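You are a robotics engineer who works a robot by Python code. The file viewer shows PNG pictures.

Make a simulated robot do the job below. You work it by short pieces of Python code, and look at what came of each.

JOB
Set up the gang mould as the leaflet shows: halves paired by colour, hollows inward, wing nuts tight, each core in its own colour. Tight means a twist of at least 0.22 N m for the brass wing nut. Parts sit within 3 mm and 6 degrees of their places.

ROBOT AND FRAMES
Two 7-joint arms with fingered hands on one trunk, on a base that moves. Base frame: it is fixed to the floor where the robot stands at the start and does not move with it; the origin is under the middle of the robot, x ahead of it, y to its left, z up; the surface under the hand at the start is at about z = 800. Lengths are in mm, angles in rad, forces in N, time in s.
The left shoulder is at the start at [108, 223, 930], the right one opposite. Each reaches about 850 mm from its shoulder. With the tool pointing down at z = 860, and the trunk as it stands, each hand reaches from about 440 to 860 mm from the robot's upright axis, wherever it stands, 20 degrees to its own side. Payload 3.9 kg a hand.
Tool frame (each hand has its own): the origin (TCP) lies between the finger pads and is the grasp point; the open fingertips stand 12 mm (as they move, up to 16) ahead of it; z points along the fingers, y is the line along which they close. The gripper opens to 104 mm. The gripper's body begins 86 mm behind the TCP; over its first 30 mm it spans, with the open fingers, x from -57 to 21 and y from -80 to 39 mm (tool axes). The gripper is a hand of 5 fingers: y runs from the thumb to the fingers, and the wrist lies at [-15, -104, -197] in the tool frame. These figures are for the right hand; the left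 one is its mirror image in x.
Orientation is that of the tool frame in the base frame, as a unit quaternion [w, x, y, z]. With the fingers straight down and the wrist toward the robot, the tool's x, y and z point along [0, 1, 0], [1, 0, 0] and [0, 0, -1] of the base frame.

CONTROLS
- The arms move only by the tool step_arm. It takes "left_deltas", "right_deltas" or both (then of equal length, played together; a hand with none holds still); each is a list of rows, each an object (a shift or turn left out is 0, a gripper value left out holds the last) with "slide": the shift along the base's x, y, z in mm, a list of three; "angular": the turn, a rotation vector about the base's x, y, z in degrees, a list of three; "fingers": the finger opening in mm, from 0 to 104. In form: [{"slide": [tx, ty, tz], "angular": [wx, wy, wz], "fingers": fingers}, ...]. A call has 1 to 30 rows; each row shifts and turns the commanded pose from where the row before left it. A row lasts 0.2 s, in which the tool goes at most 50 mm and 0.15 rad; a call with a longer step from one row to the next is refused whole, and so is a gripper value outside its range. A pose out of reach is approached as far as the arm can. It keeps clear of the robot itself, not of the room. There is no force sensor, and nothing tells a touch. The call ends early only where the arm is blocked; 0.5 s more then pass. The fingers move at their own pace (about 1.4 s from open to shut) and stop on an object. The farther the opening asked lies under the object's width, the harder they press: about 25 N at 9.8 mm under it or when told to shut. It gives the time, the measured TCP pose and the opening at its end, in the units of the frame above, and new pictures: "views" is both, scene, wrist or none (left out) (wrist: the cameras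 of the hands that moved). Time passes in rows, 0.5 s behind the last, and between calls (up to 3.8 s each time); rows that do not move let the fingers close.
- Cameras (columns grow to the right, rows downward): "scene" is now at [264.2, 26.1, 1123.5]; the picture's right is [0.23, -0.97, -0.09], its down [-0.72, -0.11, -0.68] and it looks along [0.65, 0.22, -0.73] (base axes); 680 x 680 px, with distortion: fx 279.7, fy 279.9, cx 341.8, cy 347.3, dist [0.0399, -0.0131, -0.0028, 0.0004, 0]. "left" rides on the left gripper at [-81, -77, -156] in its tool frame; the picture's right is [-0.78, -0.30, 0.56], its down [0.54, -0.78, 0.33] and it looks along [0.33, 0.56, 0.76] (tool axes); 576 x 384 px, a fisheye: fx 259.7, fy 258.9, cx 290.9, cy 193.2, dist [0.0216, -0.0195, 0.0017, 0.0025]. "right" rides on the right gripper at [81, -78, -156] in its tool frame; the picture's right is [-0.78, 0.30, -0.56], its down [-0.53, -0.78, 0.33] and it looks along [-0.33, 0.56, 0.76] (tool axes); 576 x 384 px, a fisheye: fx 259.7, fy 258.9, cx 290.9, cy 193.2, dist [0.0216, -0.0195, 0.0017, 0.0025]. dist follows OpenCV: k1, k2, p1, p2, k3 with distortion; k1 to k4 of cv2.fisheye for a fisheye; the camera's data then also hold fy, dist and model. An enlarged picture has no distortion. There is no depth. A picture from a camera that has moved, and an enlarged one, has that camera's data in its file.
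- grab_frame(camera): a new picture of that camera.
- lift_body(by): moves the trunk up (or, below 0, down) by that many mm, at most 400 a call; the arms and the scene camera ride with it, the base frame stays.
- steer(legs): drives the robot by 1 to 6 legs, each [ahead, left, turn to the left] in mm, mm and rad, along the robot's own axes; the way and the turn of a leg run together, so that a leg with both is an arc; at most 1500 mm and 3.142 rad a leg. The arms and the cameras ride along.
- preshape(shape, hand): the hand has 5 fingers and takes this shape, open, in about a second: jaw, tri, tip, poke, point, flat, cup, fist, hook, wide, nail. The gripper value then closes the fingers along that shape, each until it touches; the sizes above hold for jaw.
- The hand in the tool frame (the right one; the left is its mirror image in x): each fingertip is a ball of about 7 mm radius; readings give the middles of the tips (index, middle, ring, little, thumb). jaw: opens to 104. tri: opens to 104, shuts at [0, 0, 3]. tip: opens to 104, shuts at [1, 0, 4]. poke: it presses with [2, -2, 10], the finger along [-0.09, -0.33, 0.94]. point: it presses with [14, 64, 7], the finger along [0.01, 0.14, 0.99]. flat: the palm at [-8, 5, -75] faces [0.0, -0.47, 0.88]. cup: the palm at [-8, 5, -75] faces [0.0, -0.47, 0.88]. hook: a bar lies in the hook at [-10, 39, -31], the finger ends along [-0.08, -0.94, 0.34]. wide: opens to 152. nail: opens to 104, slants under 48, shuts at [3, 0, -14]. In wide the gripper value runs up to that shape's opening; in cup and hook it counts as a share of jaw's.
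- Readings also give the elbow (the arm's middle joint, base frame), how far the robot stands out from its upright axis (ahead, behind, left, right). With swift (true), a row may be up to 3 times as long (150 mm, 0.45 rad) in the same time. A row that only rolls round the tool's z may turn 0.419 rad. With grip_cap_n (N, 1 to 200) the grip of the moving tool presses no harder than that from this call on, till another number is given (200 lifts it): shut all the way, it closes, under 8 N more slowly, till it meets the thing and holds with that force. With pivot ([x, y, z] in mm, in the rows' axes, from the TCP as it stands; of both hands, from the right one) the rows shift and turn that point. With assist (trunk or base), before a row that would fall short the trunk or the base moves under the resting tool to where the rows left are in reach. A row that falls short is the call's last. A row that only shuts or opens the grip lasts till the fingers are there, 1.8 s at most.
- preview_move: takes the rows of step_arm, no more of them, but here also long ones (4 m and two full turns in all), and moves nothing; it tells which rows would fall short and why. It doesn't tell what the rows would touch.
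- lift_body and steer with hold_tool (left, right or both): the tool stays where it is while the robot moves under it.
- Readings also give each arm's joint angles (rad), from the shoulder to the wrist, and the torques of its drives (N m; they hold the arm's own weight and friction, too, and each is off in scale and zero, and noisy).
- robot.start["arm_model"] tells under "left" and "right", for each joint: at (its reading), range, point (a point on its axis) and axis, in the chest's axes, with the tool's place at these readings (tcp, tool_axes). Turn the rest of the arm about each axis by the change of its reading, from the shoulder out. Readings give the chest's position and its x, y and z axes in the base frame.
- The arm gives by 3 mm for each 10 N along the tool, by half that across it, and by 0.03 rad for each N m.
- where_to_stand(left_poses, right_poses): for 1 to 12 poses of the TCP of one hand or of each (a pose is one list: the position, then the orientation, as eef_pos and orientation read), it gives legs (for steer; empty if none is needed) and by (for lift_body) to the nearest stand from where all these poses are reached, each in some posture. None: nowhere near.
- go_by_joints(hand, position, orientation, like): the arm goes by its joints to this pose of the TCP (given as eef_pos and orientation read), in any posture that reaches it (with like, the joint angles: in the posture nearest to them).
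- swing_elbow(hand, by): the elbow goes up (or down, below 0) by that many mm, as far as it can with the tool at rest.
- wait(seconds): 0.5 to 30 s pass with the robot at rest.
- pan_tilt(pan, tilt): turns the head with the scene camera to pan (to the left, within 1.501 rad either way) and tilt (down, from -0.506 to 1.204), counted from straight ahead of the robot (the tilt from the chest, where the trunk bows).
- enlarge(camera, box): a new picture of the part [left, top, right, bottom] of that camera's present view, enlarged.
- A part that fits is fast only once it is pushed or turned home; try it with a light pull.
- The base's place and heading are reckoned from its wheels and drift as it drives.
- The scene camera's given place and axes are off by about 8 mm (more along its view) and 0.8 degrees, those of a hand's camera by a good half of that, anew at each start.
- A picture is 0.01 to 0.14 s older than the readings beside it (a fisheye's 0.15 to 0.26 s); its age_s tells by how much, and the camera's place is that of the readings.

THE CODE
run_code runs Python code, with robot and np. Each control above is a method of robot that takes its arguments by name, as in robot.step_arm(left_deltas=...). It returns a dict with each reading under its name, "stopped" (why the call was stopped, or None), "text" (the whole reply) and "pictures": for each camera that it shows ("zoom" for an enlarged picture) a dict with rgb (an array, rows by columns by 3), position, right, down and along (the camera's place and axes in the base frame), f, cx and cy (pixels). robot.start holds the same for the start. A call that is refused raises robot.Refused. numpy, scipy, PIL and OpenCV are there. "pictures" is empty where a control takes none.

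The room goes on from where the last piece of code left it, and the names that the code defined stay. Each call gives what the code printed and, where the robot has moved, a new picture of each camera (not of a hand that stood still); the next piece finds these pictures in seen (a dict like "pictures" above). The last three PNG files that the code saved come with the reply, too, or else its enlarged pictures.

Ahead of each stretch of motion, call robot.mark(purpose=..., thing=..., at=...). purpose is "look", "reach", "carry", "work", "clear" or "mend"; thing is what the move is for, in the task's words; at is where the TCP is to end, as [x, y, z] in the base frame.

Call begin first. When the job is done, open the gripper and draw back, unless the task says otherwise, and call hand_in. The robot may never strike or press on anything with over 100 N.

Request:
begin()

```text
The code runs in /workdir/runs/start0.
time_s: 0.0
left_eef_pos: [429.6, 280.9, 1082.8]
left_orientation: [0.001, 0.706, 0.708, -0.001]
left_width: 103.8
left_shape: jaw
left_fingertips: [[-5.9, 57.5, 3.1], [10.3, 58.8, 3.9], [27.5, 59.9, -0.3], [43.3, 56.8, -18.6], [-0.5, -58.9, 2.6]]
left_joint angles: [0.382, 2.248, 0.782, 1.824, 2.101, -1.48, 0.675]
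left_joint torques: [5.79, 11.64, 5.6, -4.9, -0.47, 0.45, -0.03]
left_elbow: [114.1, 469.8, 1147.7]
right_eef_pos: [362.0, -69.2, 1055.7]
right_orientation: [0.0, 0.707, 0.707, -0.002]
right_width: 103.4
right_shape: jaw
right_fingertips: [[5.9, 58.4, 2.7], [-11.1, 58.7, 5.0], [-27.4, 59.1, -0.2], [-42.0, 57.2, -18.8], [-0.5, -59.2, 2.8]]
right_joint angles: [2.656, 0.473, -1.093, 1.967, -1.276, 2.011, -1.56]
right_joint torques: [8.67, -0.38, 3.77, -3.35, -0.81, 0.03, 0.02]
right_elbow: [323.1, -355.5, 1137.4]
trunk travel left (down, up): [-75.0, 316.0]
robot x, y, heading: [0.8, 0.1, 0.002]
stands out: [505.0, 452.0, 551.0, 428.0]
chest position: [72.1, 0.8, 942.4]
chest axes: [[0.9379, -0.0003, -0.347], [0.0, 1.0, -0.0009], [0.347, 0.0009, 0.9379]]
head pan, tilt: [0.251, 0.473]
at 0 s; pictures: scene, right, left
```

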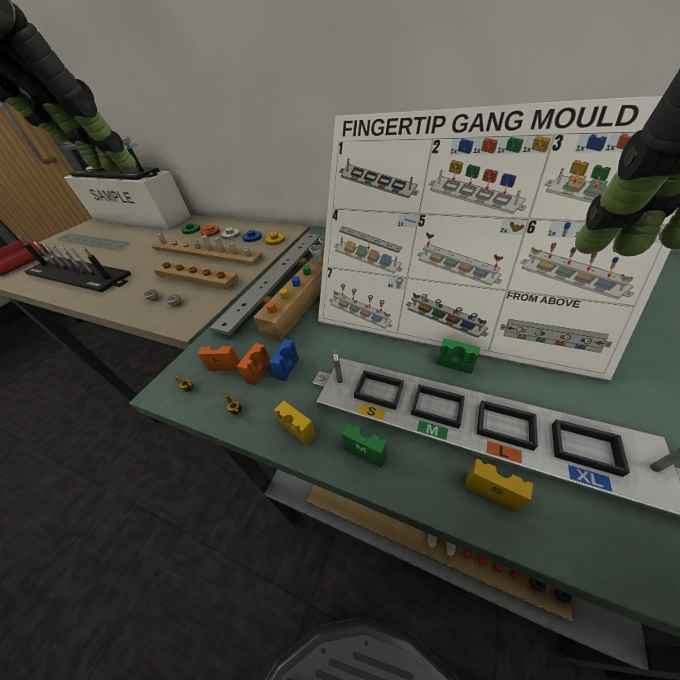

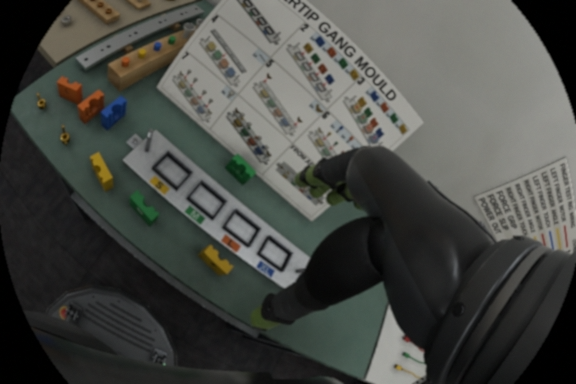

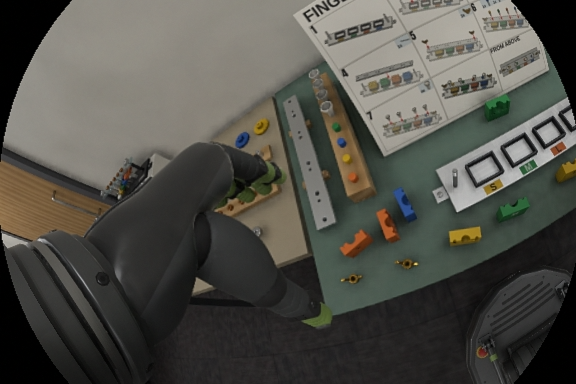

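```python
from PIL import Image
import cv2, json
print(robot.start.keys())
print(robot.start["arm_model"])
P0=robot.start["pictures"]
for k,v in P0.items():
    print(k,{a:b for a,b in v.items() if a!='rgb'})
r=robot.enlarge(camera="scene",box=[320,90,500,270])
r=robot.enlarge(camera="scene",box=[480,90,680,290])
r=robot.enlarge(camera="scene",box=[315,200,495,380])
print(r['text'])
print({a:b for a,b in r['pictures']['zoom'].items() if a!='rgb'}, r['pictures']['zoom']['rgb'].shape)
```

```text
dict_keys(['stopped', 'text', 'time_s', 'left_eef_pos', 'left_orientation', 'left_width', 'left_shape', 'left_fingertips', 'left_joint angles', 'left_joint torques', 'left_elbow', 'right_eef_pos', 'right_orientation', 'right_width', 'right_shape', 'right_fingertips', 'right_joint angles', 'right_joint torques', 'right_elbow', 'trunk travel left (down, up)', 'robot x, y, heading', 'stands out', 'chest position', 'chest axes', 'head pan, tilt', 'pictures', 'arm_model'])
{'left': {'at': [0.38258, 2.24729, 0.78243, 1.82352, 2.10103, -1.48004, 0.67614], 'range': [[-1.15192, 2.96706], [-0.40143, 2.56563], [-2.56563, 2.56563], [0.03491, 2.51327], [-2.86234, 2.86234], [-2.00713, 2.00713], [-3.00197, 3.00197]], 'point': [[38.1, 152.7, 0.3], [38.1, 222.2, 0.4], [15.0, 298.8, 57.5], [-29.9, 468.6, 206.2], [15.8, 421.2, 279.9], [117.8, 293.2, 404.4], [164.1, 293.2, 374.7]], 'axis': [[0.0003, -1.0, -0.0009], [0.927, 0.0, 0.375], [0.235, -0.7792, -0.5811], [0.8608, 0.4445, -0.2479], [-0.4959, 0.6227, -0.6052], [-0.3364, -0.7803, -0.5272], [-0.8422, -0.0012, 0.5392]], 'slides': [False, False, False, False, False, False, False], 'tcp': [284.4, 278.4, 255.8], 'tool_axes': [[-0.0012, 1.0, 0.0002], [0.9374, 0.0011, 0.3481], [0.3481, 0.0006, -0.9374]]}, 'right': {'at': [2.65691, 0.47246, -1.09205, 1.96768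, -1.27653, 2.01062, -1.56102], 'range': [[-1.15192, 2.96706], [-0.40143, 2.56563], [-2.56563, 2.56563], [0.03491, 2.51327], [-2.86234, 2.86234], [-2.00713, 2.00713], [-3.00197, 3.00197]], 'point': [[38.2, -154.4, 0.0], [38.2, -223.9, 0.0], [78.9, -268.7, 77.5], [169.3, -357.4, 269.7], [140.0, -272.1, 310.2], [65.3, -86.1, 356.1], [111.6, -86.1, 326.4]], 'axis': [[0.0003, -1.0, -0.0009], [0.8857, 0.0007, -0.4643], [0.4136, -0.4556, 0.7883], [-0.8833, -0.4107, 0.226], [-0.3635, 0.9045, 0.223], [-0.5395, -0.0092, -0.8419], [0.842, 0.0007, -0.5395]], 'slides': [False, False, False, False, False, False, False], 'tcp': [231.8, -70.9, 207.5], 'tool_axes': [[-0.0003, 1.0, 0.0009], [0.9376, 0.0, 0.3477], [0.3477, 0.0009, -0.9376]]}}
scene {'position': array([ 264.2,   26.1, 1123.5]), 'right': array([ 0.2329, -0.9688, -0.0853]), 'down': array([-0.7231, -0.1139, -0.6813]), 'along': array([ 0.6503,  0.2204, -0.7271]), 'f': 279.7, 'cx': 341.8, 'cy': 347.3, 'fy': 279.9, 'dist': array([ 0.0399, -0.0131, -0.0028,  0.0004,  0.    ]), 'model': 'radial', 'age_s': 0.046}
right {'position': array([ 285.8,   12.2, 1212.1]), 'right': array([ 0.2976, -0.7758,  0.5564]), 'down': array([-0.7772, -0.5353, -0.3306]), 'along': array([ 0.5544, -0.3341, -0.7623]), 'f': 259.7, 'cx': 290.9, 'cy': 193.2, 'fy': 258.9, 'dist': array([ 0.0216, -0.0195,  0.0017,  0.0025]), 'model': 'fisheye', 'age_s': 0.199}
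left {'position': array([ 352. ,  199.1, 1237. ]), 'right': array([-0.295 , -0.7776, -0.5553]), 'down': array([-0.7774,  0.5333, -0.3337]), 'along': array([ 0.5556,  0.3332, -0.7618]), 'f': 259.7, 'cx': 290.9, 'cy': 193.2, 'fy': 258.9, 'dist': array([ 0.0216, -0.0195,  0.0017,  0.0025]), 'model': 'fisheye', 'age_s': 0.216}
3.81 times; it has an f, cx and cy of its own
{'position': array([ 264.2,   26.1, 1123.5]), 'right': array([ 0.2329, -0.9688, -0.0853]), 'down': array([-0.7231, -0.1139, -0.6813]), 'along': array([ 0.6503,  0.2204, -0.7271]), 'f': 1066.8, 'cx': 102.0, 'cy': 554.3, 'age_s': 0.046} (680, 680, 3)
at 0 s; pictures: 002_zoom.png, 003_zoom.png, 004_zoom.png
```

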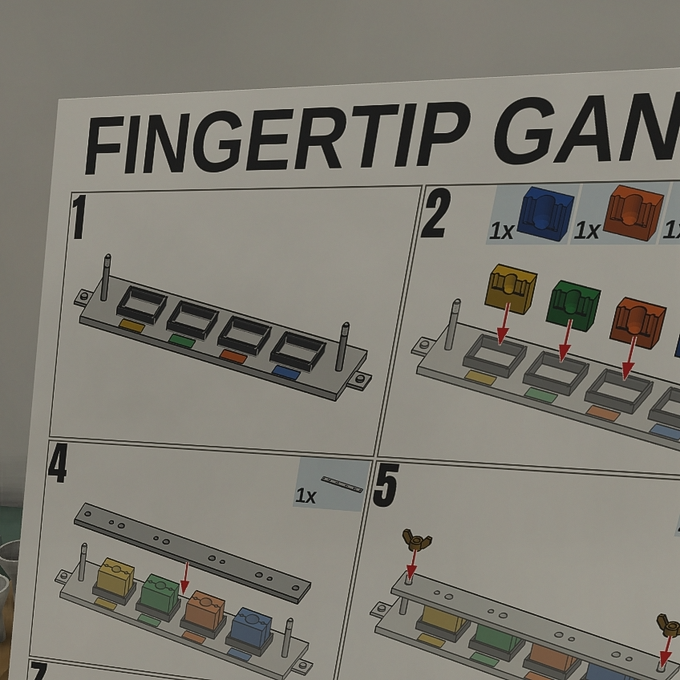

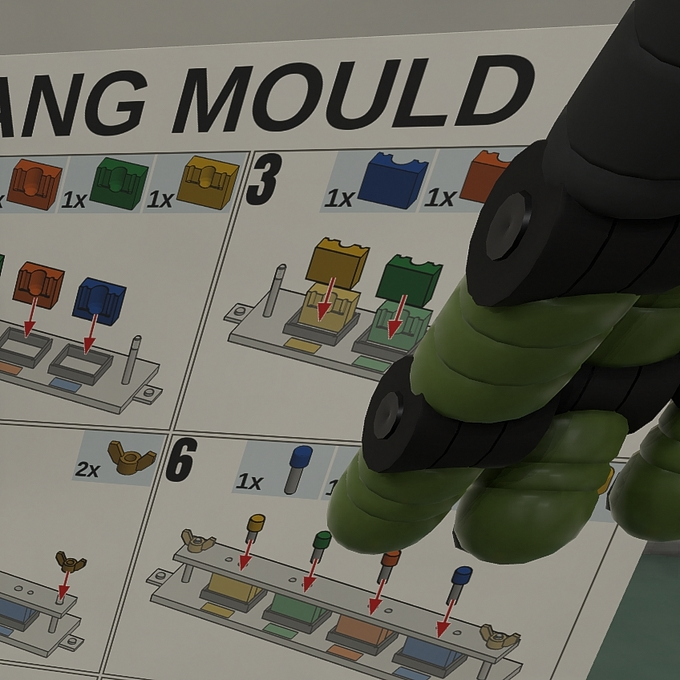

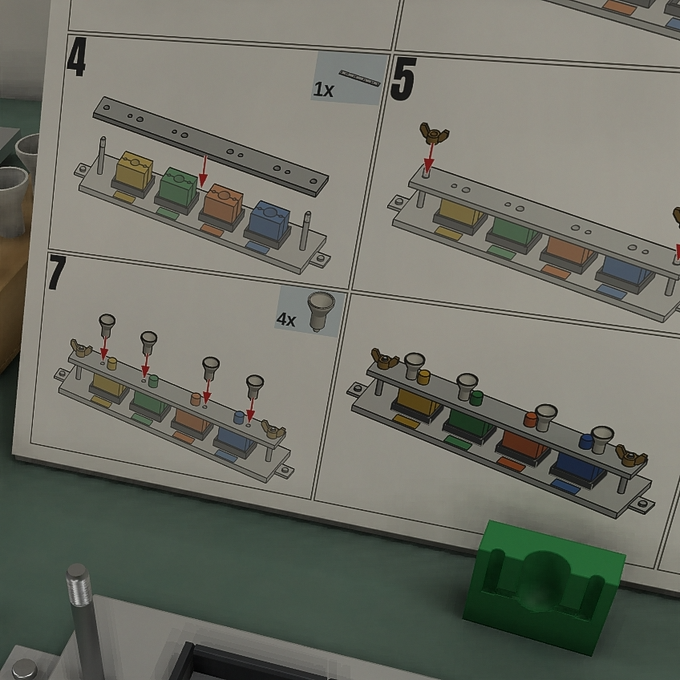

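```python
r=robot.enlarge(camera="scene",box=[490,270,640,400])
r=robot.enlarge(camera="scene",box=[160,300,340,470])
r=robot.enlarge(camera="scene",box=[200,210,350,360])
```

```text
at 0 s; pictures: 005_zoom.png, 006_zoom.png, 007_zoom.png
```

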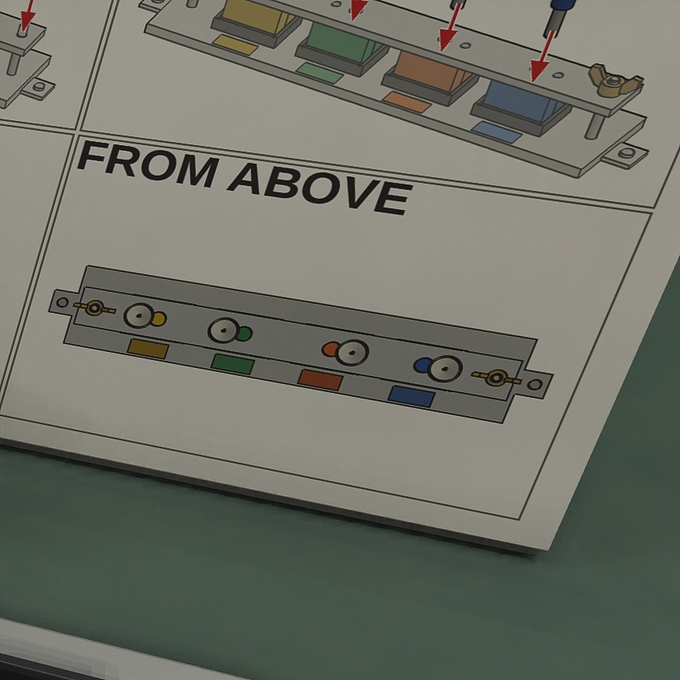

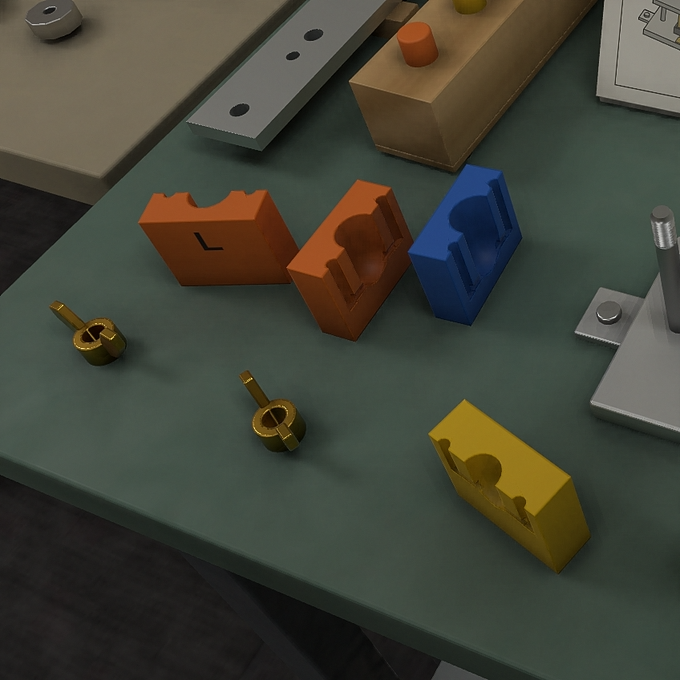

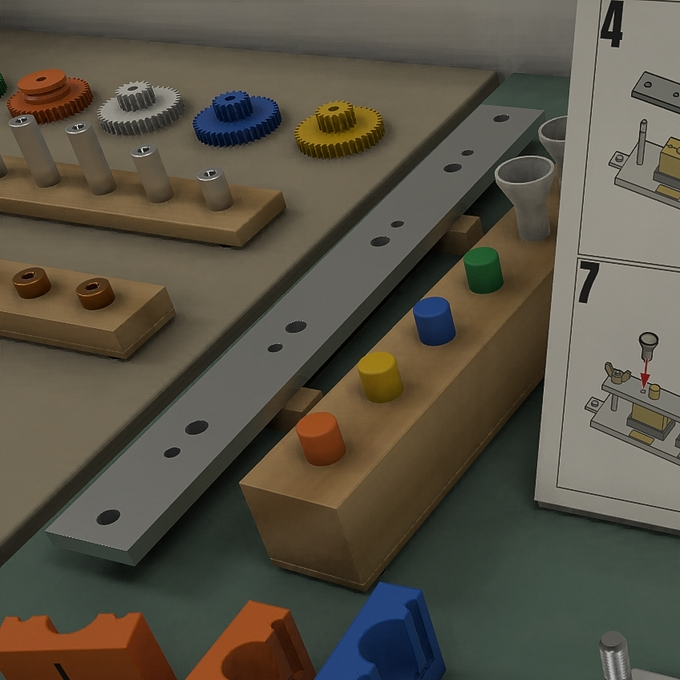

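```python
r=robot.enlarge(camera="scene",box=[300,320,500,520])
r=robot.enlarge(camera="scene",box=[450,340,680,570])
r=robot.enlarge(camera="right",box=[180,130,460,384])
```

```text
at 0 s; pictures: 008_zoom.png, 009_zoom.png, 010_zoom.png
```

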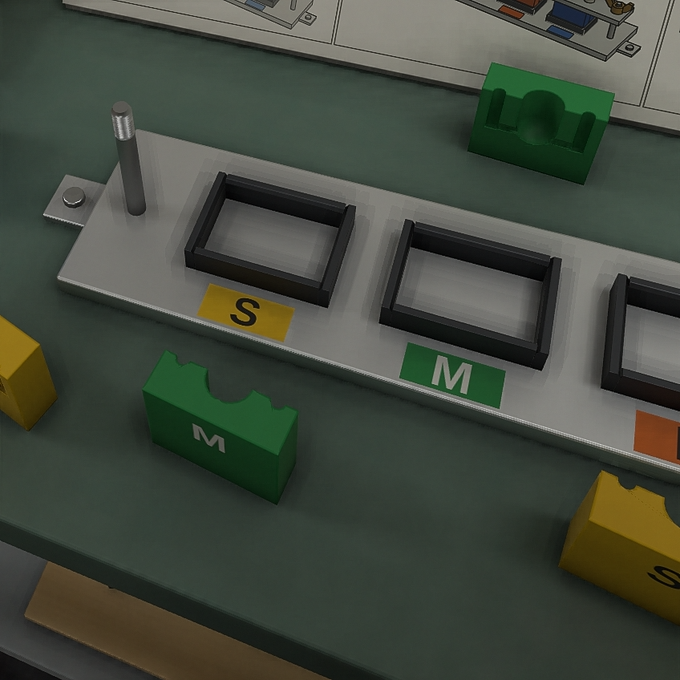

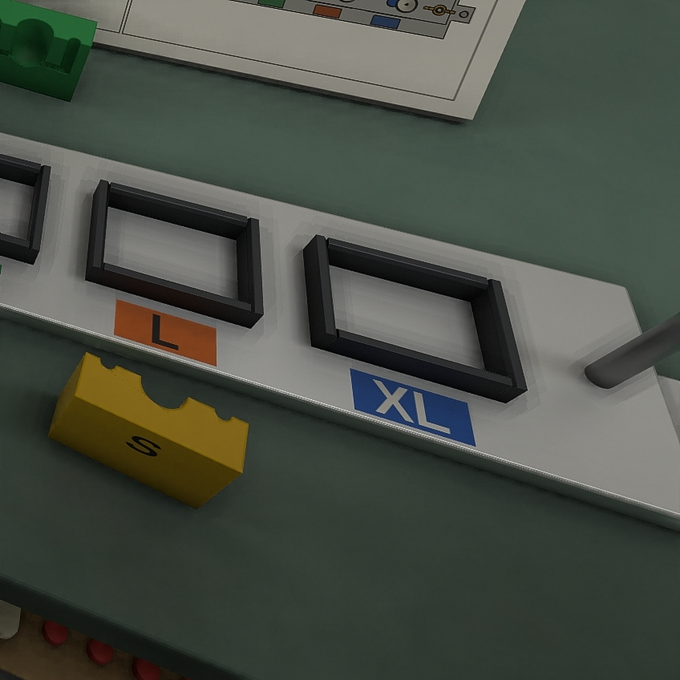

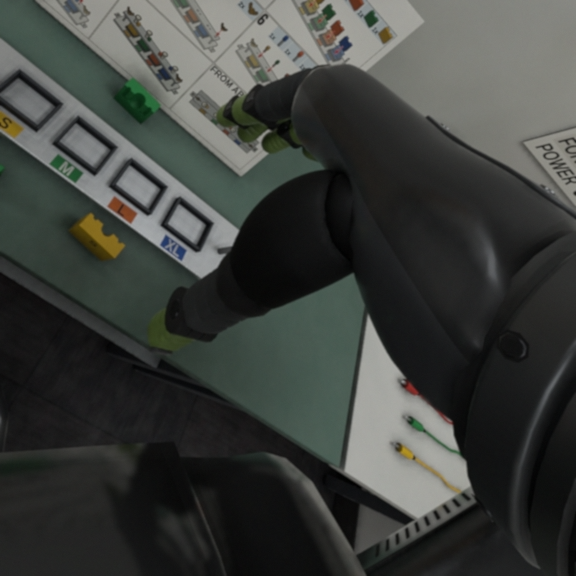

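```python
from scipy.spatial.transform import Rotation as Rot
def ray(p,u,v):
    f=p['f']; fy=p.get('fy',f)
    K=np.array([[f,0,p['cx']],[0,fy,p['cy']],[0,0,1.]])
    if 'dist' in p:
        pt=np.array([[[u,v]]],float)
        if p.get('model')=='fisheye':
            n=cv2.fisheye.undistortPoints(pt,K,np.array(p['dist'],float))[0,0]
        else:
            n=cv2.undistortPoints(pt,K,np.array(p['dist'],float))[0,0]
    else:
        n=np.array([(u-p['cx'])/f,(v-p['cy'])/fy])
    d=n[0]*np.array(p['right'])+n[1]*np.array(p['down'])+np.array(p['along'])
    return np.array(p['position'],float),d/np.linalg.norm(d)
def hit(p,u,v,z):
    o,d=ray(p,u,v); t=(z-o[2])/d[2]; return o+t*d
def proj(p,X):
    X=np.atleast_2d(np.array(X,float))-np.array(p['position'])
    c=np.stack([X@np.array(p['right']),X@np.array(p['down']),X@np.array(p['along'])],1)
    f=p['f']; fy=p.get('fy',f)
    K=np.array([[f,0,p['cx']],[0,fy,p['cy']],[0,0,1.]])
    if 'dist' in p:
        if p.get('model')=='fisheye':
            o=cv2.fisheye.projectPoints(c[None].copy(),np.zeros(3),np.zeros(3),K,np.array(p['dist'],float))[0][0]
        else:
            o=cv2.projectPoints(c,np.zeros(3),np.zeros(3),K,np.array(p['dist'],float))[0][:,0]
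        return o
    return np.stack([f*c[:,0]/c[:,2]+p['cx'],fy*c[:,1]/c[:,2]+p['cy']],1)
def tri(*obs):
    A=np.zeros((3,3));b=np.zeros(3);R=[]
    for p,u,v in obs:
        o,d=ray(p,u,v);M=np.eye(3)-np.outer(d,d);A+=M;b+=M@o;R.append((o,M))
    X=np.linalg.solve(A,b)
    return X,[round(float(np.linalg.norm(M@(X-o))),1) for o,M in R]
Z={}
def zoom(name,cam,box):
    r=robot.enlarge(camera=cam,box=[int(b) for b in box]); Z[name]=r['pictures']['zoom']; return Z[name]
# keep the start views
zoom('s_left','scene',[160,300,340,470]); zoom('s_mid','scene',[300,320,500,520]); zoom('s_right','scene',[450,340,680,570]); zoom('s_rack','scene',[200,210,350,360])
zoom('l_left','left',[320,170,500,310]); zoom('l_rack','left',[260,60,420,240]); zoom('l_plate','left',[420,80,576,250])
zoom('r_left','right',[20,50,180,220]); zoom('r_plate','right',[110,110,320,300])
robot.mark(purpose="look",thing="mould halves",at=[362,-69,1056])
r=robot.pan_tilt(pan=-0.35,tilt=0.6)
print(r['text'])
```

```text
time_s: 1.4
left_eef_pos: [430.0, 280.7, 1082.6]
left_orientation: [0.001, 0.706, 0.708, -0.001]
left_width: 103.8
left_shape: jaw
left_fingertips: [[-5.9, 57.5, 3.1], [10.3, 58.8, 3.9], [27.5, 59.9, -0.3], [43.3, 56.8, -18.6], [-0.5, -58.9, 2.6]]
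left_joint angles: [0.38, 2.248, 0.782, 1.824, 2.101, -1.478, 0.677]
left_joint torques: [5.89, 11.37, 5.63, -4.99, -0.49, 0.49, -0.03]
left_elbow: [118.9, 473.7, 1146.4]
right_eef_pos: [362.4, -69.5, 1055.8]
right_orientation: [0.0, 0.707, 0.707, -0.002]
right_width: 103.4
right_shape: jaw
right_fingertips: [[5.9, 58.4, 2.7], [-11.1, 58.7, 5.0], [-27.4, 59.1, -0.2], [-42.0, 57.2, -18.8], [-0.5, -59.2, 2.8]]
right_joint angles: [2.656, 0.473, -1.093, 1.967, -1.278, 2.011, -1.564]
right_joint torques: [8.62, -0.25, 3.68, -3.3, -0.8, -0.03, 0.0]
right_elbow: [323.1, -355.5, 1137.4]
trunk travel left (down, up): [-75.0, 316.0]
robot x, y, heading: [0.8, 0.1, 0.002]
stands out: [506.0, 452.0, 551.0, 428.0]
chest position: [72.1, 0.7, 942.4]
chest axes: [[0.9379, -0.0003, -0.347], [0.0, 1.0, -0.0009], [0.347, 0.0008, 0.9379]]
head pan, tilt: [-0.353, 0.6]
at 1 s; pictures: scene, 017_zoom.png, 018_zoom.png, 019_zoom.png
```

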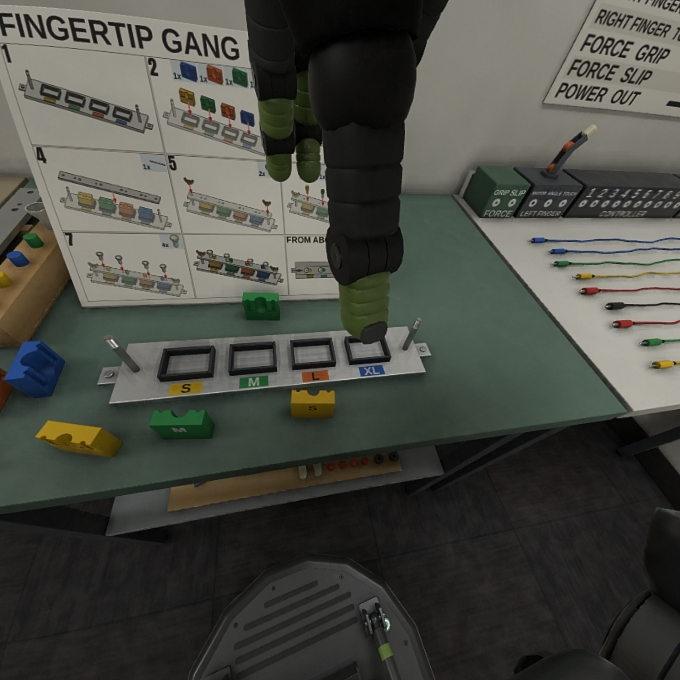

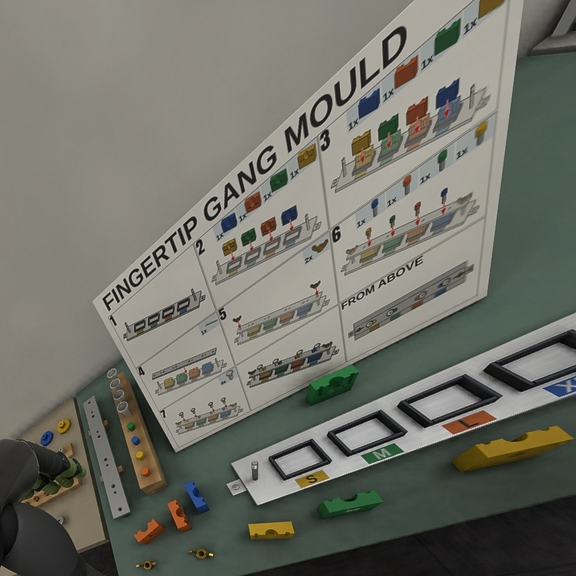

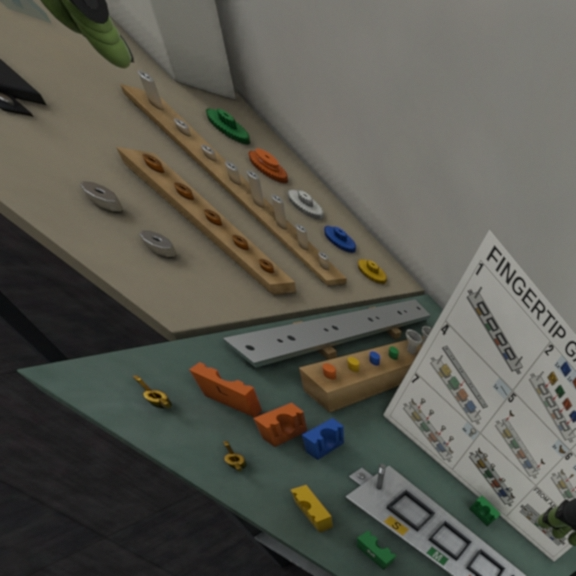

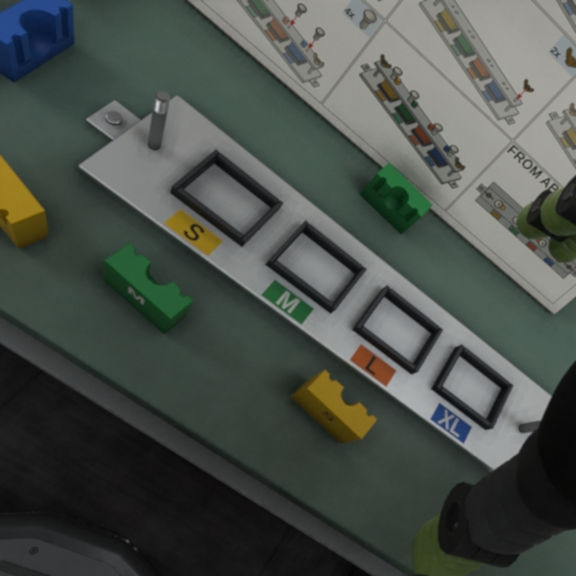

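```python
S1=seen['scene']
zoom('a','left',[260,40,420,200])
zoom('b','scene',[100,420,460,560])
zoom('c','scene',[380,160,560,340])
```

```text
at 1 s; pictures: 022_zoom.png, 023_zoom.png, 024_zoom.png
```

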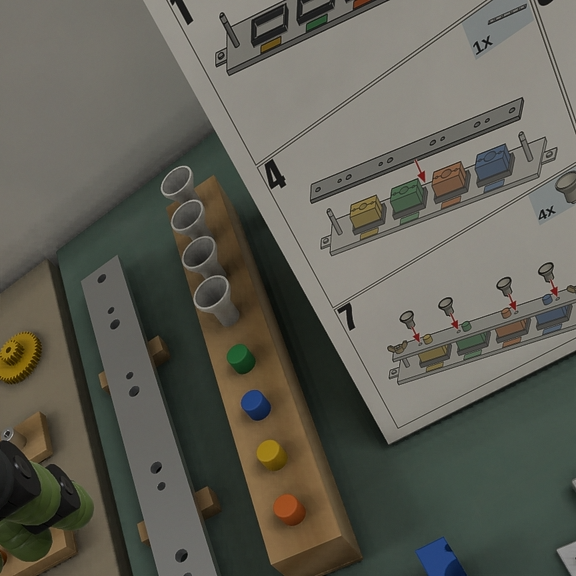

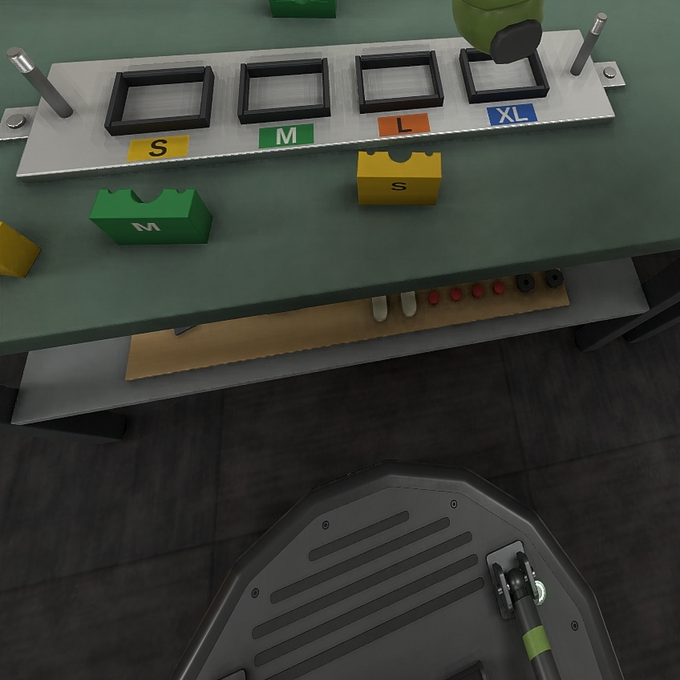

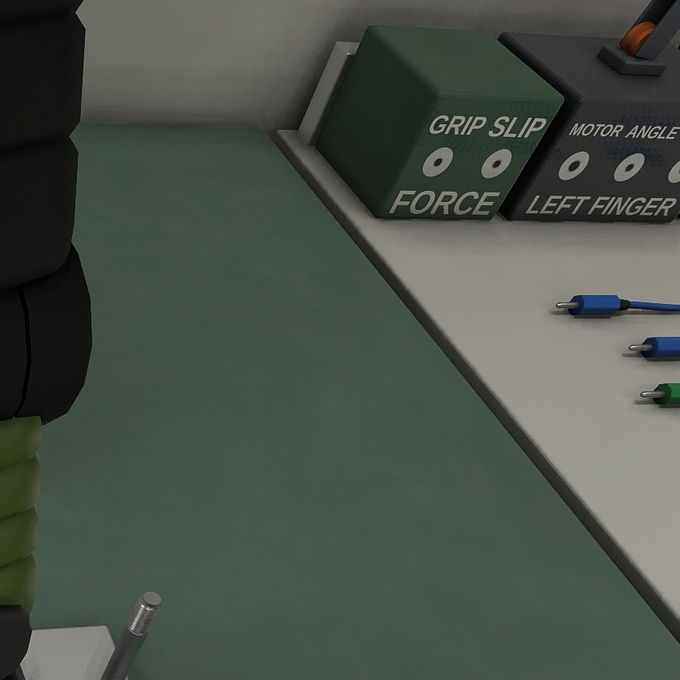

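```python
print('post L top',tri((Z['s_mid'],122,108),(Z['r_plate'],162,96),(Z['l_plate'],255,464),(Z['b'],16,54)))
print('screw L',tri((Z['s_mid'],74,197),(Z['r_plate'],114,118),(Z['l_plate'],237,487),(Z['b'],16,121)))
print('plate corner FL',tri((Z['s_mid'],57,278),(Z['r_plate'],79,166),(Z['l_plate'],256,504),(Z['b'],17,176)))
print('table corner',tri((P0['scene'],130,404),(P0['left'],332,318),(Z['r_left'],18,370)))
print('leaflet BL',tri((Z['s_rack'],535,501),(Z['a'],388,442),(Z['r_left'],385,415)))
print('leaflet TL',tri((P0['scene'],334,116),(Z['l_plate'],93,301),(Z['r_left'],490,231)))
print('leaflet BR',tri((Z['s_right'],473,119),(Z['l_plate'],487,295),(Z['r_plate'],555,311)))
def ortho(p,z,x0,x1,y0,y1,res):
    xs=np.arange(x1,x0,-res); ys=np.arange(y1,y0,-res)
    YY,XX=np.meshgrid(ys,xs)
    pts=np.stack([XX.ravel(),YY.ravel(),np.full(XX.size,z)],1).astype(float)
    uv=proj(p,pts).astype(np.float32)
    front=((pts-np.array(p['position']))@np.array(p['along']))>20
    uv[~front]=-100
    return cv2.remap(p['rgb'],uv[:,0].reshape(XX.shape),uv[:,1].reshape(XX.shape),cv2.INTER_CUBIC)
ims=[ortho(p,800,300,950,-500,600,2) for p in (P0['scene'],S1,P0['left'],P0['right'])]
Image.fromarray(np.vstack([np.hstack(ims[:2]),np.hstack(ims[2:])])).save('map.png')
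```

```text
post L top (array([487.71599543, 107.52693772, 863.77713585]), [3.3, 2.3, 2.2, 4.0])
screw L (array([489.99533855, 135.75200031, 801.34227554]), [3.2, 2.5, 2.5, 3.7])
plate corner FL (array([450.03267681, 130.6224763 , 801.91724256]), [3.5, 2.9, 3.3, 3.2])
table corner (array([394.73701477, 400.00735673, 802.53813238]), [5.0, 2.4, 3.3])
leaflet BL (array([617.4983758 , 181.98111831, 795.63783059]), [3.4, 3.6, 1.2])
leaflet TL (array([ 770.86759114,  163.04631515, 1056.64654534]), [6.7, 5.7, 2.2])
leaflet BR (array([ 556.27021626, -236.13026336,  801.32327135]), [6.4, 5.7, 1.2])
at 1 s; pictures: map.png
```

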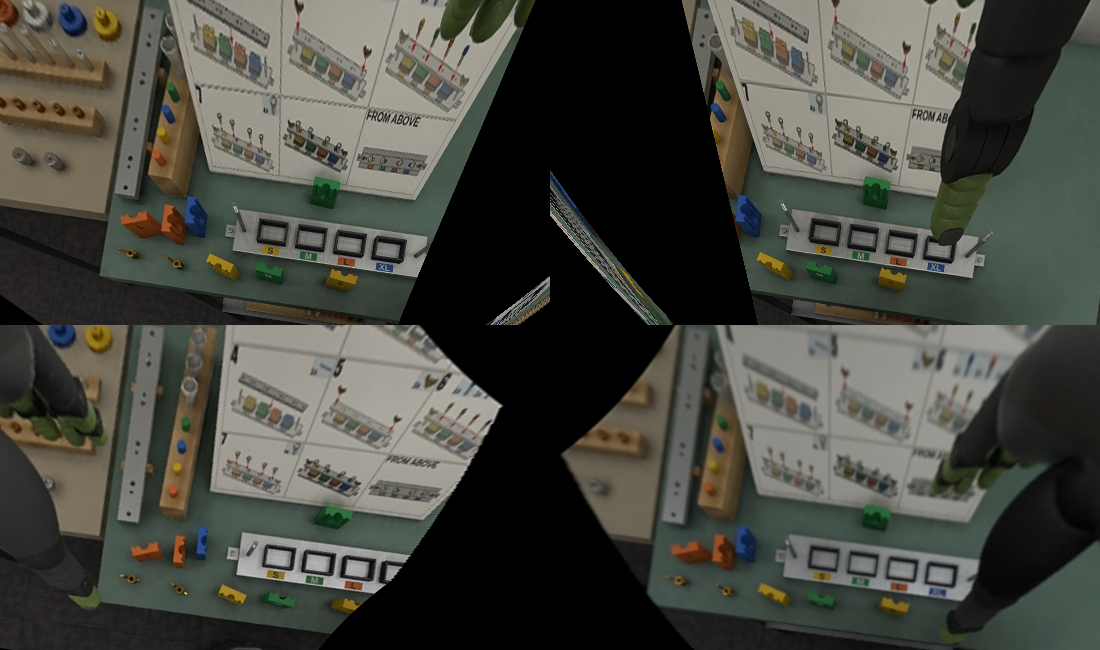

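```python
zoom('d','scene',[480,160,680,420])
robot.mark(purpose="look",thing="second blue half",at=[430,281,1083])
r=robot.pan_tilt(pan=0.85,tilt=0.45)
S2=r['pictures']['scene']
```

```text
at 3 s; pictures: scene, 025_zoom.png
```

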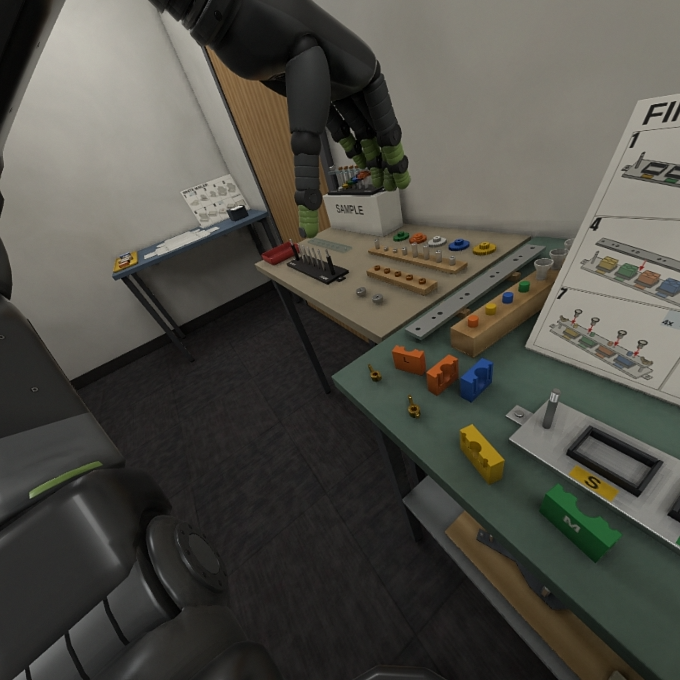

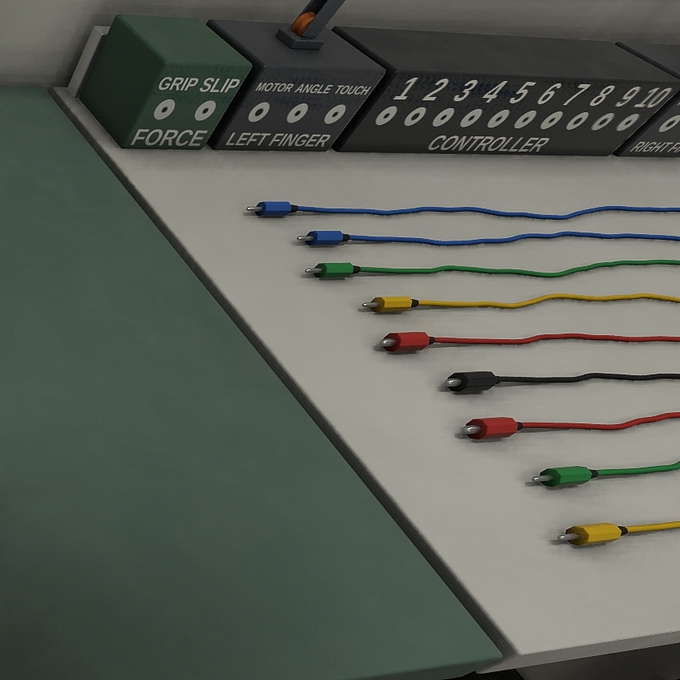

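```python
zoom('s2_parts','scene',[350,310,530,490])
zoom('s2_ltab','scene',[250,150,500,350])
zoom('s2_shelf','scene',[400,440,680,680])
```

```text
at 3 s; pictures: 028_zoom.png, 029_zoom.png, 030_zoom.png
```

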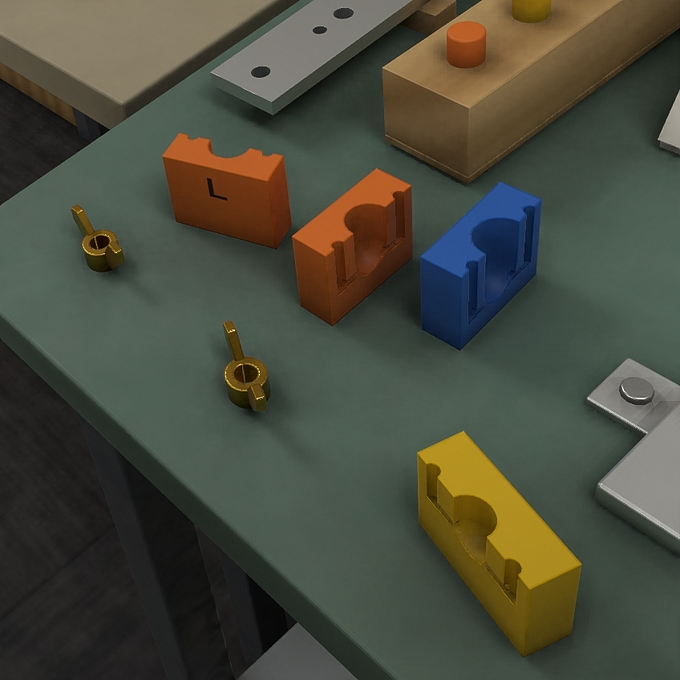

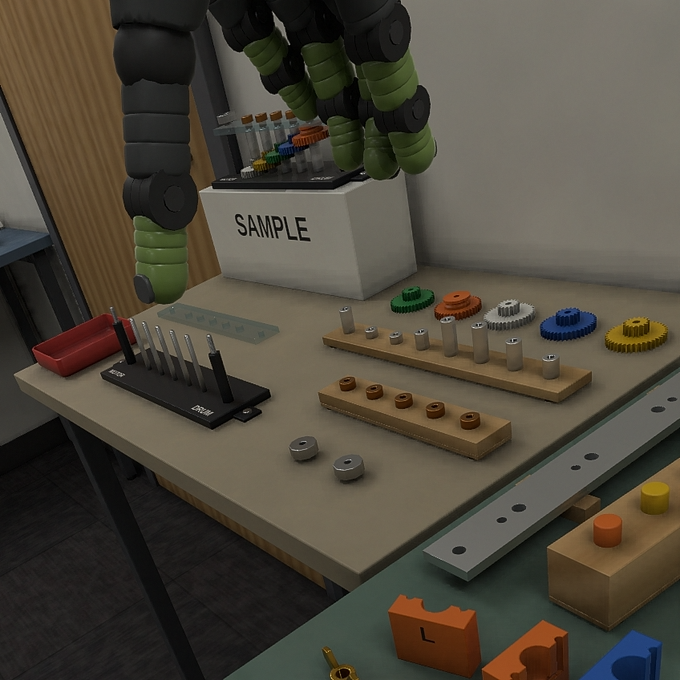

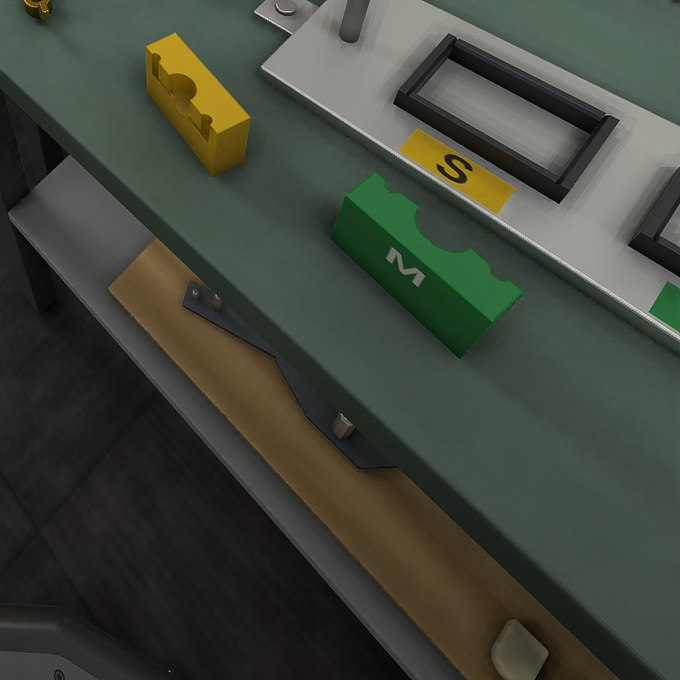

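```python
ST=dict(r)
def q2R(q): return Rot.from_quat([q[1],q[2],q[3],q[0]])
def R2q(R):
    x,y,z,w=R.as_quat(); return [float(w),float(x),float(y),float(z)]
RD=Rot.from_matrix(np.array([[0,1,0],[1,0,0],[0,0,-1.]]).T)
def down(yaw,pitch=0,roll=0):
    # yaw about base z (deg); pitch about tool x, roll about tool y
    return Rot.from_euler('z',yaw,degrees=True)*RD*Rot.from_euler('xy',[pitch,roll],degrees=True)
def pose(h,st=None):
    st=st or ST
    return np.array(st[h+'_eef_pos'],float),q2R(st[h+'_orientation'])
print(r.keys())
p,R=pose('right')
tgt=np.array([640,-450,1020.]);Rt=down(45)
pv=robot.preview_move(right_deltas=[{"slide":list(map(float,tgt-p)),"angular":list(map(float,(Rt*R.inv()).as_rotvec(degrees=True)))}])
print(pv['text'])
print(tri((S1,455,195),(P0['right'],392,218)))
for nm,uv in [('back right corner',(455,195)),('front right corner',(627,412))]:
    print(nm,hit(S1,*uv,797))
print(hit(Z['s_rack'],515,74,797))
print([m for m in dir(robot) if not m.startswith('_')])
```

```text
dict_keys(['stopped', 'text', 'time_s', 'left_eef_pos', 'left_orientation', 'left_width', 'left_shape', 'left_fingertips', 'left_joint angles', 'left_joint torques', 'left_elbow', 'right_eef_pos', 'right_orientation', 'right_width', 'right_shape', 'right_fingertips', 'right_joint angles', 'right_joint torques', 'right_elbow', 'trunk travel left (down, up)', 'robot x, y, heading', 'stands out', 'chest position', 'chest axes', 'head pan, tilt', 'pictures'])
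right hand would fall short: row 1 (row 1: joint 7 at its end (1 is at the shoulder); short by 171.0 mm and 0.297 rad; another posture of the arm reaches the last pose; with assist the robot looks for a place from which the rows are in reach)
right fingertips at the last pose, as now bent (base frame): [[676.0, -405.0, 1018.0], [689.0, -417.0, 1017.0], [701.0, -429.0, 1021.0], [710.0, -441.0, 1040.0], [598.0, -492.0, 1019.0]]
(array([ 563.32637762, -318.02055003,  948.81986826]), [1.8, 1.8])
back right corner [ 849.42375148 -586.07258836  797.        ]
front right corner [ 265.54297732 -489.46993633  797.        ]
[979.01206749 305.36286568 797.        ]
['Refused', 'start']
at 3 s; pictures: scene
```

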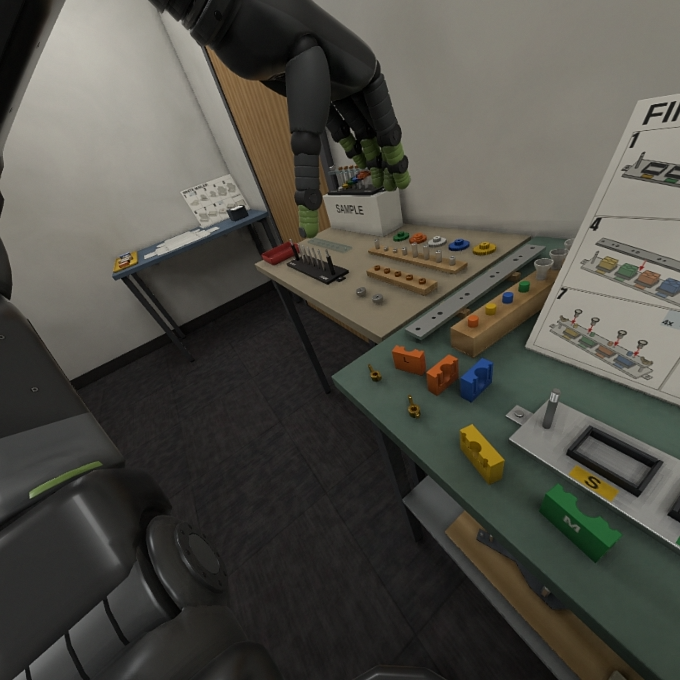

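```python
from scipy.optimize import least_squares
AM=robot.start['arm_model']
def rotm(a,t):
    K=np.array([[0,-a[2],a[1]],[a[2],0,-a[0]],[-a[1],a[0],0]]);return np.eye(3)+np.sin(t)*K+(1-np.cos(t))*K@K
ARM={}
for h in ('left','right'):
    m=AM[h];ax=np.array(m['axis']);ax/=np.linalg.norm(ax,axis=1)[:,None]
    ARM[h]=dict(q0=np.array(m['at']),ax=ax,pt=np.array(m['point']),tcp=np.array(m['tcp']),R=Rot.from_matrix(np.array(m['tool_axes']).T).as_matrix(),rng=np.array(m['range']))
def chest(st=None):
    st=st or ST
    return np.array(st['chest position']),Rot.from_matrix(np.array(st['chest axes']).T).as_matrix()
def fk(h,q,ch=None,full=False):
    A=ARM[h];cp,cR=ch or chest()
    R=cR.copy();t=cp.copy();pts=[];axs=[]
    for i in range(7):
        pts.append(R@A['pt'][i]+t);axs.append(R@A['ax'][i])
        Ri=rotm(A['ax'][i],q[i]-A['q0'][i]);ti=A['pt'][i]-Ri@A['pt'][i]
        t=R@ti+t;R=R@Ri
    p=R@A['tcp']+t;Rt=R@A['R']
    return (p,Rt,np.array(pts),np.array(axs)) if full else (p,Rt)
def ik(h,p,R,q,ch=None,it=80,center=0.15):
    A=ARM[h];q=np.array(q,float);lo,hi=A['rng'].T;Rm=R.as_matrix();mid=(lo+hi)/2;half=(hi-lo)/2
    for k in range(it):
        pp,RR,pts,axs=fk(h,q,ch,True)
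        e=np.r_[(p-pp)/300,Rot.from_matrix(Rm@RR.T).as_rotvec()]
        J=np.vstack([np.cross(axs,pp-pts).T/300,axs.T])
        Ji=J.T@np.linalg.inv(J@J.T+1e-4*np.eye(6))
        s=(q-mid)/half
        dq=Ji@e
        if k<it-10: dq=dq+(np.eye(7)-Ji@J)@(-center*s**5*3)
        m=np.abs(dq).max()
        if m>0.3:dq*=0.3/m
        q=np.clip(q+dq,lo,hi)
    pp,RR=fk(h,q,ch)
    return q,np.linalg.norm(p-pp),np.linalg.norm(Rot.from_matrix(Rm@RR.T).as_rotvec())
def margin(h,q):
    lo,hi=ARM[h]['rng'].T;return np.minimum(q-lo,hi-q).min()
def allik(h,p,R,ch=None,n=25,seed=0):
    rg=np.random.default_rng(seed);lo,hi=ARM[h]['rng'].T;out=[]
    for i in range(n):
        q,e,a=ik(h,np.array(p,float),R,rg.uniform(lo,hi),ch)
        if e<1 and a<0.01 and not any(np.abs(q-o).max()<0.5 for o in out): out.append(q)
    return sorted(out,key=lambda q:-margin(h,q))
np.set_printoptions(precision=2,suppress=True,linewidth=160)
for h in ('left','right'):
    p,R,pts,axs=fk(h,ST[h+'_joint angles'],full=True);print(h,p,ST[h+'_eef_pos']);print(pts)
for h,p,yaw in [('right',[640,-450,1020],45),('right',[470,-60,840],-8),('right',[470,-60,840],82),('right',[470,-60,840],-98),('left',[470,60,840],-8),('left',[470,60,840],-98),('left',[470,60,840],82)]:
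    print(h,p,yaw)
    for q in allik(h,p,down(yaw)): print('   ',q,round(margin(h,q),2),fk(h,q,full=True)[2][3].round())
```

```text
left [ 428.27  278.96 1082.53] [430.0, 280.7, 1082.5]
[[ 107.93  153.49  929.32]
 [ 107.97  222.99  929.35]
 [ 106.27  299.6   990.91]
 [ 116.16  469.44 1145.88]
 [ 184.76  422.04 1198.92]
 [ 323.88  294.03 1279.84]
 [ 356.94  293.97 1235.87]]
right [ 362.13  -70.34 1056.51] [362.4, -69.4, 1055.8]
[[ 107.93 -153.61  929.29]
 [ 107.93 -223.11  929.35]
 [ 173.03 -267.9   987.88]
 [ 324.62 -356.57 1136.67]
 [ 311.38 -271.22 1184.79]
 [ 257.6   -85.1  1253.72]
 [ 290.71  -85.2  1209.79]]
right [640, -450, 1020] 45
    [ 2.46  0.6  -1.4   0.17 -1.34  1.81  2.11] 0.14 [ 349. -391. 1076.]
    [ 2.43  0.59 -1.1   0.17  1.5  -1.84 -1.04] 0.13 [ 350. -390. 1075.]
    [ 2.46  0.42  1.39  0.19 -1.04 -1.88 -1.22] 0.13 [ 356. -376. 1080.]
    [-0.6   2.56  0.85  0.18 -0.51  1.75  2.06] 0.0 [ 346. -390. 1081.]
right [470, -60, 840] -8
    [ 2.39  0.5  -1.64  2.2   1.37 -1.63  1.82] 0.31 [ 375. -362. 1061.]
    [ 2.42  0.5  -1.67  2.2  -1.76  1.59 -1.31] 0.31 [ 370. -362. 1069.]
right [470, -60, 840] 82
    [ 1.87  0.72 -1.14  1.97  1.8  -1.31 -0.17] 0.54 [ 366. -427.  924.]
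    [ 2.38  0.77 -1.78  1.97 -1.03  0.93  2.81] 0.19 [ 334. -436. 1036.]
    [-0.69  2.39  1.28  1.97  2.17 -0.89 -0.37] 0.18 [ 329. -433. 1051.]
    [-0.35  2.54  0.84  1.97 -0.53  0.66  2.43] 0.03 [ 299. -397. 1132.]
right [470, -60, 840] -98
    [ 2.57  0.08 -1.99  1.62 -0.99  1.89 -0.14] 0.11 [ 375. -230. 1120.]
    [ 2.66  0.03 -2.1   1.62  2.23 -1.8   2.94] 0.07 [ 357. -215. 1143.]
left [470, 60, 840] -8
    [ 2.28  0.6  -1.53  2.24  1.3  -1.54  1.51] 0.28 [ 371.  392. 1028.]
    [ 2.32  0.6  -1.58  2.24 -1.82  1.5  -1.62] 0.28 [ 367.  392. 1038.]
left [470, 60, 840] -98
    [ 1.85  0.67 -1.13  1.85  1.94 -1.4  -0.49] 0.61 [376. 412. 919.]
    [ 2.24  0.73 -1.63  1.85 -0.93  1.11  2.49] 0.51 [ 354.  426. 1009.]
    [-0.77  2.43  1.34  1.85  2.33 -1.03 -0.73] 0.14 [ 345.  422. 1038.]
    [-0.52  2.51  1.01  1.85 -0.54  0.89  2.19] 0.05 [ 326.  402. 1097.]
left [470, 60, 840] 82
    [ 2.65  0.08 -2.02  1.73  2.06 -1.79  2.79] 0.22 [ 359.  232. 1140.]
    [ 2.59  0.11 -1.96  1.73 -1.13  1.85 -0.32] 0.16 [ 370.  240. 1126.]
at 3 s; pictures: none, as the robot has not moved
```

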